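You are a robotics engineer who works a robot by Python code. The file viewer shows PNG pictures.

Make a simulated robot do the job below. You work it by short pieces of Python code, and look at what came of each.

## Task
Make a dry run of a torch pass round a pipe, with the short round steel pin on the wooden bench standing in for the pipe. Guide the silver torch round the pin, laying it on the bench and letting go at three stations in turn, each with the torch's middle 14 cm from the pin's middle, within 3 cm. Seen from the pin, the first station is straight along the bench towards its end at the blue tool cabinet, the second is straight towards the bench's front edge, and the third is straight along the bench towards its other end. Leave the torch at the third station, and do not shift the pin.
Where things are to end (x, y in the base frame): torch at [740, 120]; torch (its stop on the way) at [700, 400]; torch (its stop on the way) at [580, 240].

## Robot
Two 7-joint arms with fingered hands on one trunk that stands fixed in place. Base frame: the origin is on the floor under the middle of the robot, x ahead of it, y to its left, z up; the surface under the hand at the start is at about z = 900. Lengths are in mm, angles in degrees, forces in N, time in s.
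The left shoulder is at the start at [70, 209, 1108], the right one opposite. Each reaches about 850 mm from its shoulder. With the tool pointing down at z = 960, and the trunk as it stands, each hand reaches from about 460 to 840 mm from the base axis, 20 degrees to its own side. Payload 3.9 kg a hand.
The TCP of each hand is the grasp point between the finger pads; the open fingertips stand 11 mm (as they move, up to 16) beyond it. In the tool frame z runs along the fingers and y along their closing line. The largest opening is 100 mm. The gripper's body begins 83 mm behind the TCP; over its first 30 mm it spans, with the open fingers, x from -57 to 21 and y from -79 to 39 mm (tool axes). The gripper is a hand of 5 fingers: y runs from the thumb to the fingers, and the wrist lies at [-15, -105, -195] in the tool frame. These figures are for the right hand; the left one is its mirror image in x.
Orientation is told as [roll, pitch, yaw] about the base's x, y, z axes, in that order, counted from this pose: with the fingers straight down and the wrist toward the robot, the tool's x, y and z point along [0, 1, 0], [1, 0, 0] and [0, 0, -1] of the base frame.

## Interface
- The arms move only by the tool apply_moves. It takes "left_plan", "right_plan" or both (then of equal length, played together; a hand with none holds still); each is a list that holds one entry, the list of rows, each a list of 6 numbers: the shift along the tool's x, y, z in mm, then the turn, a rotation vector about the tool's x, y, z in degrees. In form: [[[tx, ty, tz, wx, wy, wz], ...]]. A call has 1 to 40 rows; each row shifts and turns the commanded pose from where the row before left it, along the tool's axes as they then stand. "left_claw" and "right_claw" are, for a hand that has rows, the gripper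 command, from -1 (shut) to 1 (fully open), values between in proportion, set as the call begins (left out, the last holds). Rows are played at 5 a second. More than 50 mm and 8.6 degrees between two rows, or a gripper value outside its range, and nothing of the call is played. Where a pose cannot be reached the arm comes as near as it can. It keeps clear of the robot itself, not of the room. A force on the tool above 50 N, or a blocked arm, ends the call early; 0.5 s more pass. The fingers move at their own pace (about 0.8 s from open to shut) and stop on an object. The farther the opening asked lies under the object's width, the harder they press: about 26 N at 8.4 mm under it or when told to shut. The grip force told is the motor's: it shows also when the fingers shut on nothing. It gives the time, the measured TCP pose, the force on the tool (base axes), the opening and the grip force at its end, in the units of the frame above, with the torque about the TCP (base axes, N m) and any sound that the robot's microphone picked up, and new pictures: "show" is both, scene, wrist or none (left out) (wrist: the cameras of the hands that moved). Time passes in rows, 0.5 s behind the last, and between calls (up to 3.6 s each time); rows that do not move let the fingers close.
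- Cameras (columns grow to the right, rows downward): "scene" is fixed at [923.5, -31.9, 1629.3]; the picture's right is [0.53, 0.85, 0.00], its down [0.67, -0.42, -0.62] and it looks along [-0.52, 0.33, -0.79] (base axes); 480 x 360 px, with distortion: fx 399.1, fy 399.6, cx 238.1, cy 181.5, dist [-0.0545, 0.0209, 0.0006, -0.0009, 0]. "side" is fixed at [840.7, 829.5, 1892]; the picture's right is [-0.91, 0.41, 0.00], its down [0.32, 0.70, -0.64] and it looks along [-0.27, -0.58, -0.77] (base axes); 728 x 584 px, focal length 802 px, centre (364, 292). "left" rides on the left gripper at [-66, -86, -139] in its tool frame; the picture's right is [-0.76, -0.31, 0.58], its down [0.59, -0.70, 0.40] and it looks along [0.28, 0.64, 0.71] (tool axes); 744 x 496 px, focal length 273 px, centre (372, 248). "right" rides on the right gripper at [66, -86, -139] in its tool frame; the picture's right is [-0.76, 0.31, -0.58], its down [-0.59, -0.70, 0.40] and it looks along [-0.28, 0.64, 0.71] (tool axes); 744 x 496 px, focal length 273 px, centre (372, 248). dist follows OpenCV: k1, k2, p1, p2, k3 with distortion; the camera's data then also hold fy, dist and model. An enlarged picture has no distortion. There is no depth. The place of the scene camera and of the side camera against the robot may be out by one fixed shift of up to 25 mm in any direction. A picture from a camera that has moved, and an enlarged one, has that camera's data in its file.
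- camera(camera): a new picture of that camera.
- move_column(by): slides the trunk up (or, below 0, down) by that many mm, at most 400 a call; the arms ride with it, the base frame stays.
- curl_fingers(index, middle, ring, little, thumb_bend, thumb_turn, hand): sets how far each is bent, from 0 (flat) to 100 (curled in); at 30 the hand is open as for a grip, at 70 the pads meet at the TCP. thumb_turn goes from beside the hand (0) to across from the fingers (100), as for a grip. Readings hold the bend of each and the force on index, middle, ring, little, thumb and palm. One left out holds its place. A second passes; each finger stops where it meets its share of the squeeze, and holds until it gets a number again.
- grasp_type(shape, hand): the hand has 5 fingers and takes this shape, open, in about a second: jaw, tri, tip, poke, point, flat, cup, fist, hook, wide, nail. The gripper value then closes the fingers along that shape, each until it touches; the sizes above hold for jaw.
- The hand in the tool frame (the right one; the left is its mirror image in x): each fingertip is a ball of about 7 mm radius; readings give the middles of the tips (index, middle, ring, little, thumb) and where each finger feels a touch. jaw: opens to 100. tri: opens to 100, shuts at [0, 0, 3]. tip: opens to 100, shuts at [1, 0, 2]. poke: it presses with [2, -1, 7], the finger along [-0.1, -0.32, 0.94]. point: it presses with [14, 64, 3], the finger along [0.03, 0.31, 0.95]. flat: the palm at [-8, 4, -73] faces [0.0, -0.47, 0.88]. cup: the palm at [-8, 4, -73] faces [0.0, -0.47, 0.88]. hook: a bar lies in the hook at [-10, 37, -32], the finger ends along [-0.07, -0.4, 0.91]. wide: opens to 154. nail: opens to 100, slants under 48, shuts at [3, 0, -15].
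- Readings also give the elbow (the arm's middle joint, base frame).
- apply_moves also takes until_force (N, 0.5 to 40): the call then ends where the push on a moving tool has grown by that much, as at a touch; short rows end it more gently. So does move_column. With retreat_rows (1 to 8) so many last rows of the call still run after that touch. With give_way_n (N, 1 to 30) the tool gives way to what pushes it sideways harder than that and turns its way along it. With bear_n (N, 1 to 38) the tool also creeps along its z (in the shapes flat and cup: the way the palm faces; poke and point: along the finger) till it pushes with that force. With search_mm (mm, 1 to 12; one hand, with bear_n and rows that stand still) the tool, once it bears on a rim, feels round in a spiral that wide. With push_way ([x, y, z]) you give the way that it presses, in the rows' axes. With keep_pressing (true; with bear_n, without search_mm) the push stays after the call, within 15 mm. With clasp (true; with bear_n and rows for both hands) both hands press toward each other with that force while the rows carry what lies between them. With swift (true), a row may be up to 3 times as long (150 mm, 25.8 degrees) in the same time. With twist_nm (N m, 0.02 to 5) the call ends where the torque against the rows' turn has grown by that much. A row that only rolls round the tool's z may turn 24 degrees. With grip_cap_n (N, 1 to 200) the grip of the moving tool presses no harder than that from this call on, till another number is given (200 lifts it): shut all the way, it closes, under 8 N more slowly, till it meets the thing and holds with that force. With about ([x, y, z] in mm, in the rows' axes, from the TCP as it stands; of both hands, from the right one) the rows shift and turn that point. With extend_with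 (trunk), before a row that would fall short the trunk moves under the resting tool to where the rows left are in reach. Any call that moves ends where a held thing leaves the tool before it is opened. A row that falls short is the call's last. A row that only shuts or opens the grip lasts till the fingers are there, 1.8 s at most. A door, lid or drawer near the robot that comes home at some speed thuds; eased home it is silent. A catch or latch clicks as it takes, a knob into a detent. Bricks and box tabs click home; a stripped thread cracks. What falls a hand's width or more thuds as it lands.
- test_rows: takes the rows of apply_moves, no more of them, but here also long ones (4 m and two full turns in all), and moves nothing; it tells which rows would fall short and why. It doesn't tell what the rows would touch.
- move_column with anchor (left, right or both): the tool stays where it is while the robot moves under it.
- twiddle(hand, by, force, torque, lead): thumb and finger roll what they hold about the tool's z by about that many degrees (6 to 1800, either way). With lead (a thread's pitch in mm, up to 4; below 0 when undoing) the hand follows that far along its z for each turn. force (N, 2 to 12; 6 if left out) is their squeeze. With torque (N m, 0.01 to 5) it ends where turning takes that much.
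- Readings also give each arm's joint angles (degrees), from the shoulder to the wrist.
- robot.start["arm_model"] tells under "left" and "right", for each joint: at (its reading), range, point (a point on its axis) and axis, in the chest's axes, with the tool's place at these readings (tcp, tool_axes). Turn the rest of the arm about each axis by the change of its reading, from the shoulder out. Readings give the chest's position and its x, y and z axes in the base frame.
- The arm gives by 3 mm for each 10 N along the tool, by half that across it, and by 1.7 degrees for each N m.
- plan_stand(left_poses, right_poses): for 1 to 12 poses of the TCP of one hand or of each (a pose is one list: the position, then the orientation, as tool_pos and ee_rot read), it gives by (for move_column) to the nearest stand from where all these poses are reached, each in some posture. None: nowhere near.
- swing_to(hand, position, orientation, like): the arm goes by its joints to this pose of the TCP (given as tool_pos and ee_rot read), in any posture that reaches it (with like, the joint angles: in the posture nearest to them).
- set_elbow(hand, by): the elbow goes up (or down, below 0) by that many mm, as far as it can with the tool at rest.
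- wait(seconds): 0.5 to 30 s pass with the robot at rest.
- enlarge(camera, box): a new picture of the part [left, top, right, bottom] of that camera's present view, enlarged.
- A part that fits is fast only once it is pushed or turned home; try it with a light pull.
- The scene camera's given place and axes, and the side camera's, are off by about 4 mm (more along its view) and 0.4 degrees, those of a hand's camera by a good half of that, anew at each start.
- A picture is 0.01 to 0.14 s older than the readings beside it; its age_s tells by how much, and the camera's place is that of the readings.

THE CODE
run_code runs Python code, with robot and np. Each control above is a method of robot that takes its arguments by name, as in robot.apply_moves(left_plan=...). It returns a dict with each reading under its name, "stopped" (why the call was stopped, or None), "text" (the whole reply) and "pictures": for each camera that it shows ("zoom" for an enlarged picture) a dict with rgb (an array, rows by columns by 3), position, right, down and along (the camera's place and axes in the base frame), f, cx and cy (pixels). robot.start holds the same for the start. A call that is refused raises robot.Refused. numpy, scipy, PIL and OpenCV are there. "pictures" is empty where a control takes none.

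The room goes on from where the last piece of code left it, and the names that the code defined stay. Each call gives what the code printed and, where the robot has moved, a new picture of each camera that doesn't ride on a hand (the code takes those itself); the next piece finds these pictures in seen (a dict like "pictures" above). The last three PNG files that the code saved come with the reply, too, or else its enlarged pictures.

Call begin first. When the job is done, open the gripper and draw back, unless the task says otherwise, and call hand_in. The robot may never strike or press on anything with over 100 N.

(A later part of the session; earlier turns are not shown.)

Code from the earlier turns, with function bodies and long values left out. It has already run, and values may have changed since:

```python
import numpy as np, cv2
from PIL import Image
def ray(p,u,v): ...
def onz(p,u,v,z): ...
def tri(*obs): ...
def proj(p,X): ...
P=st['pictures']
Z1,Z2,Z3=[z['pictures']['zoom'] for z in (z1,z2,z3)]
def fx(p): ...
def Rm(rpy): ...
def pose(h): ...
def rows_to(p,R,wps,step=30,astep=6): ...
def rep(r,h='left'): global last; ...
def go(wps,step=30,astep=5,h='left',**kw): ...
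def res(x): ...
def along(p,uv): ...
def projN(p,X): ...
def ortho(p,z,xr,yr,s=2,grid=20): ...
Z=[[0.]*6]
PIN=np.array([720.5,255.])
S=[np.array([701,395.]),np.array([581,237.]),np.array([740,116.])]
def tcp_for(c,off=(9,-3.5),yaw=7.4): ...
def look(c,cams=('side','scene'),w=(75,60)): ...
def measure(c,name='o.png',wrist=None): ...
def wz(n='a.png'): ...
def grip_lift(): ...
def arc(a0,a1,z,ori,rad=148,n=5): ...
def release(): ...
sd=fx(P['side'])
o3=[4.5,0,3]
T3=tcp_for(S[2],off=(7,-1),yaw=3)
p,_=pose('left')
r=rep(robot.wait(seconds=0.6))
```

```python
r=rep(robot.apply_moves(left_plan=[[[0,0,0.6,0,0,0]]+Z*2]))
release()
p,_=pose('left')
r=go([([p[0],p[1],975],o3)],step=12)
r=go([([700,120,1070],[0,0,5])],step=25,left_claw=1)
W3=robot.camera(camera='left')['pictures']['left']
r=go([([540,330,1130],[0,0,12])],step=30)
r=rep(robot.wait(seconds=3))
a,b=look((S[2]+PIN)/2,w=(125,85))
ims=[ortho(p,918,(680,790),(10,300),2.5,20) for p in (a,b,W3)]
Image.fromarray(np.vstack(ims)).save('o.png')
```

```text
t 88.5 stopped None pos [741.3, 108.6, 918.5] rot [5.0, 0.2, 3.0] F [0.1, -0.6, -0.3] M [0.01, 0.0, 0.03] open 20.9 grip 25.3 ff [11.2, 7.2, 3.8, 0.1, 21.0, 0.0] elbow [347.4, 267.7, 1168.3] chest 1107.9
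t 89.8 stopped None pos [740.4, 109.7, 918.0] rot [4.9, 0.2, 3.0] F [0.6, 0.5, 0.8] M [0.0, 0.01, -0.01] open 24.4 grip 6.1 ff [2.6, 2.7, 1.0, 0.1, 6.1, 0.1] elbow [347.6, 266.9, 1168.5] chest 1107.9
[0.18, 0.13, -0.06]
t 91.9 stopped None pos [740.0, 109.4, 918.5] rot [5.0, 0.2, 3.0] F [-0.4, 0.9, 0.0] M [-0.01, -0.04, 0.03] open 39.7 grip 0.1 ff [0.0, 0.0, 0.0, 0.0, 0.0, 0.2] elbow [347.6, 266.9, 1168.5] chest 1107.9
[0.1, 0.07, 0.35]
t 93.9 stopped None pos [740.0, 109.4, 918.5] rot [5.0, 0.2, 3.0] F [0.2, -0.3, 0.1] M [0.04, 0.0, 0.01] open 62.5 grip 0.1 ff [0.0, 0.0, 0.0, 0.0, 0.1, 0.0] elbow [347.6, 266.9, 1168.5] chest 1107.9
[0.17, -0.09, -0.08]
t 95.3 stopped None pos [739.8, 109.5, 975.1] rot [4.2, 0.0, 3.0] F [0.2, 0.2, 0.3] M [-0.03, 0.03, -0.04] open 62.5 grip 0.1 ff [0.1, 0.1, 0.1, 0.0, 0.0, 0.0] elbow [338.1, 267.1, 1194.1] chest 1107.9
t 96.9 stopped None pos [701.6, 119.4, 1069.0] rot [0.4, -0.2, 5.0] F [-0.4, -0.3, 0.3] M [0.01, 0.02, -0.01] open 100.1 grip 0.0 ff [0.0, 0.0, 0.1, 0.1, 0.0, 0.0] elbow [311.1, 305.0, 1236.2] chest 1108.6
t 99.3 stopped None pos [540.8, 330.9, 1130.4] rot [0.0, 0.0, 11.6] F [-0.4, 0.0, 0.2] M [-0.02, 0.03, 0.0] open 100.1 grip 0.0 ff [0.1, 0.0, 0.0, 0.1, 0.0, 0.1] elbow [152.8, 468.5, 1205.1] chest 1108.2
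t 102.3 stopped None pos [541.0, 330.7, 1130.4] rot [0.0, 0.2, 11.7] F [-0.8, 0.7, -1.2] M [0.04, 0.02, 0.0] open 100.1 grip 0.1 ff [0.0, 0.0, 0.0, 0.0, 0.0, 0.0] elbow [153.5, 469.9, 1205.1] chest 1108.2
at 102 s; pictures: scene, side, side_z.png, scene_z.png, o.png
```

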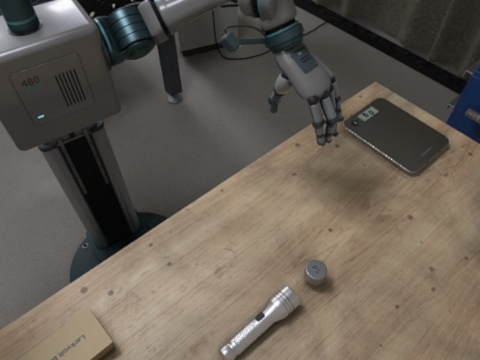

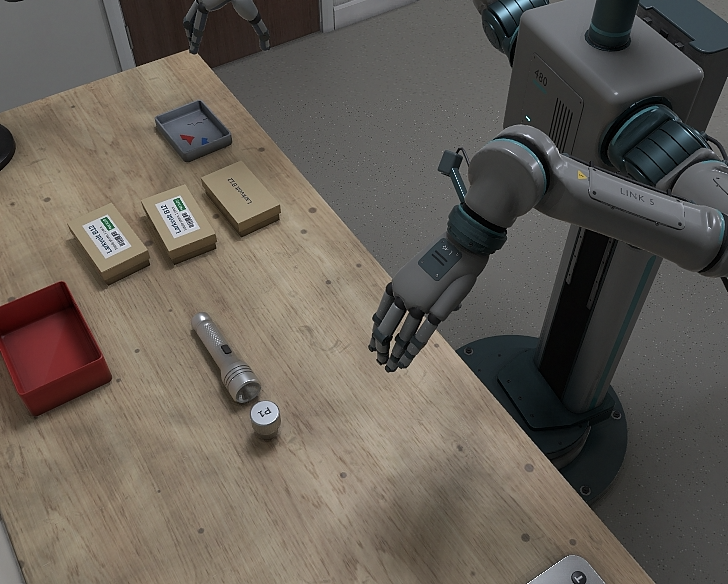

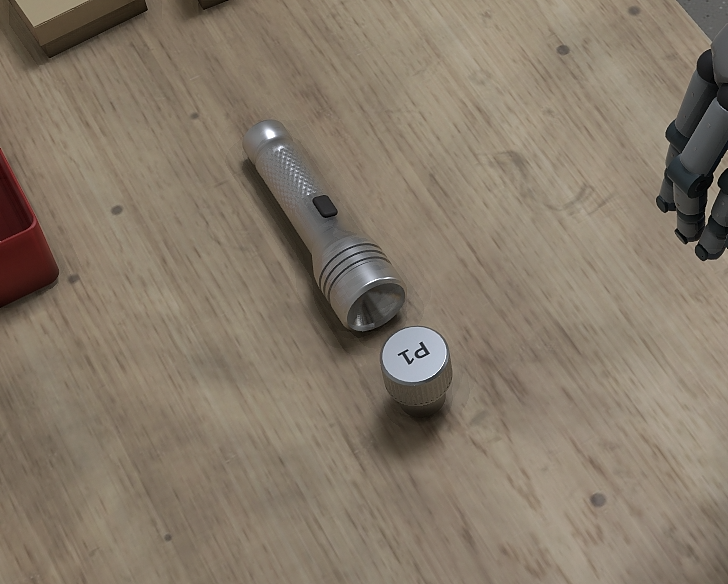

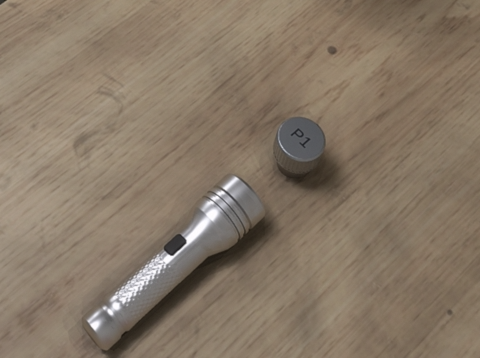

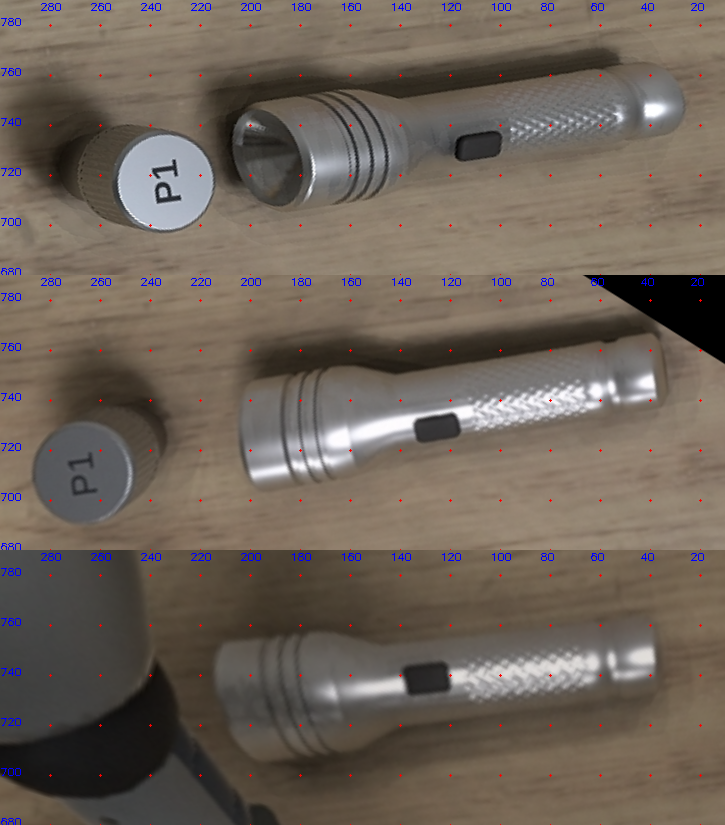

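```python
r=rep(robot.wait(seconds=5))
a2,b2=look((S[2]+PIN)/2,w=(125,85))
h=onz(a2,376,305,922);t=onz(a2,264,137,914);c=(h+t)/2;pin=onz(a2,415,354,949.5)
print('torch mid',c,'pin',pin,'rel',(c-pin)[:2],np.linalg.norm((c-pin)[:2]))
print('pin at start',onz(fx(Z3),361,238,949.5))
g=lambda p:cv2.GaussianBlur(cv2.cvtColor(p['rgb'],cv2.COLOR_RGB2GRAY).astype('f4'),(3,3),0)
print('torch shift px',cv2.phaseCorrelate(g(a)[110:340,230:410].copy(),g(a2)[110:340,230:410].copy()))
now=robot.camera(camera='side')['pictures']['side']
print('pin shift px',cv2.phaseCorrelate(g(P['side'])[404:444,248:288].copy(),g(now)[404:444,248:288].copy()))
```

```text
t 107.3 stopped None pos [541.0, 330.7, 1130.4] rot [0.0, 0.2, 11.7] F [-0.4, 0.3, 0.7] M [0.02, 0.01, -0.01] open 100.1 grip 0.1 ff [0.0, 0.0, 0.0, 0.1, 0.1, 0.0] elbow [153.5, 469.9, 1205.1] chest 1108.2
torch mid [738.6 115.3 918. ] pin [720.8 253.3 949.5] rel [  17.8 -138.1] 139.20107568700794
pin at start [721.2 253.2 949.5]
torch shift px ((0.001376110352964588, -0.0113073647577977), 1.0056743122913219)
pin shift px ((-0.1826277057200052, -0.1633969970047886), 0.8214841157197952)
at 107 s; pictures: scene, side, side_z.png, scene_z.png
```

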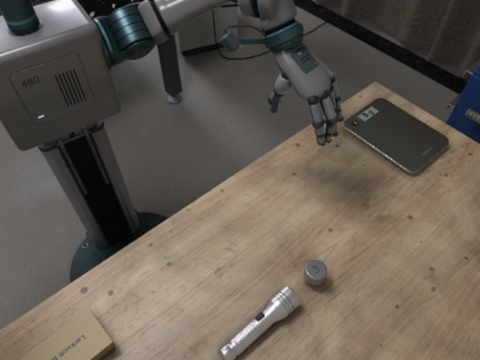

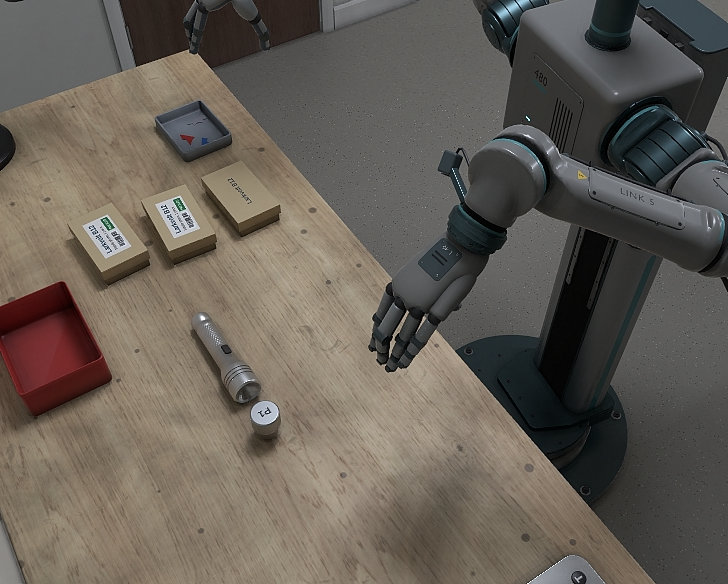

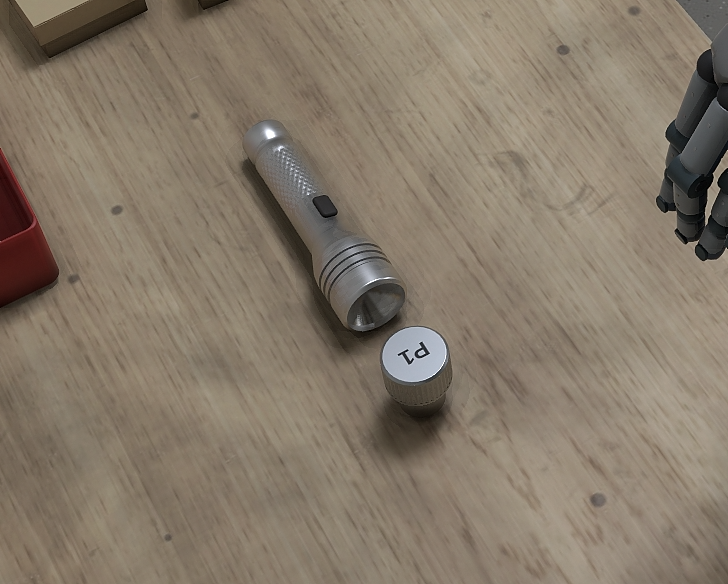

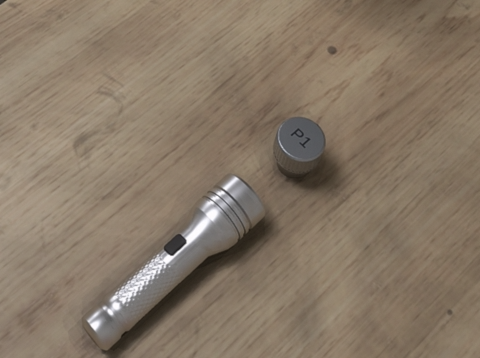

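Request:
hand_in()

```text
Handed in.
```

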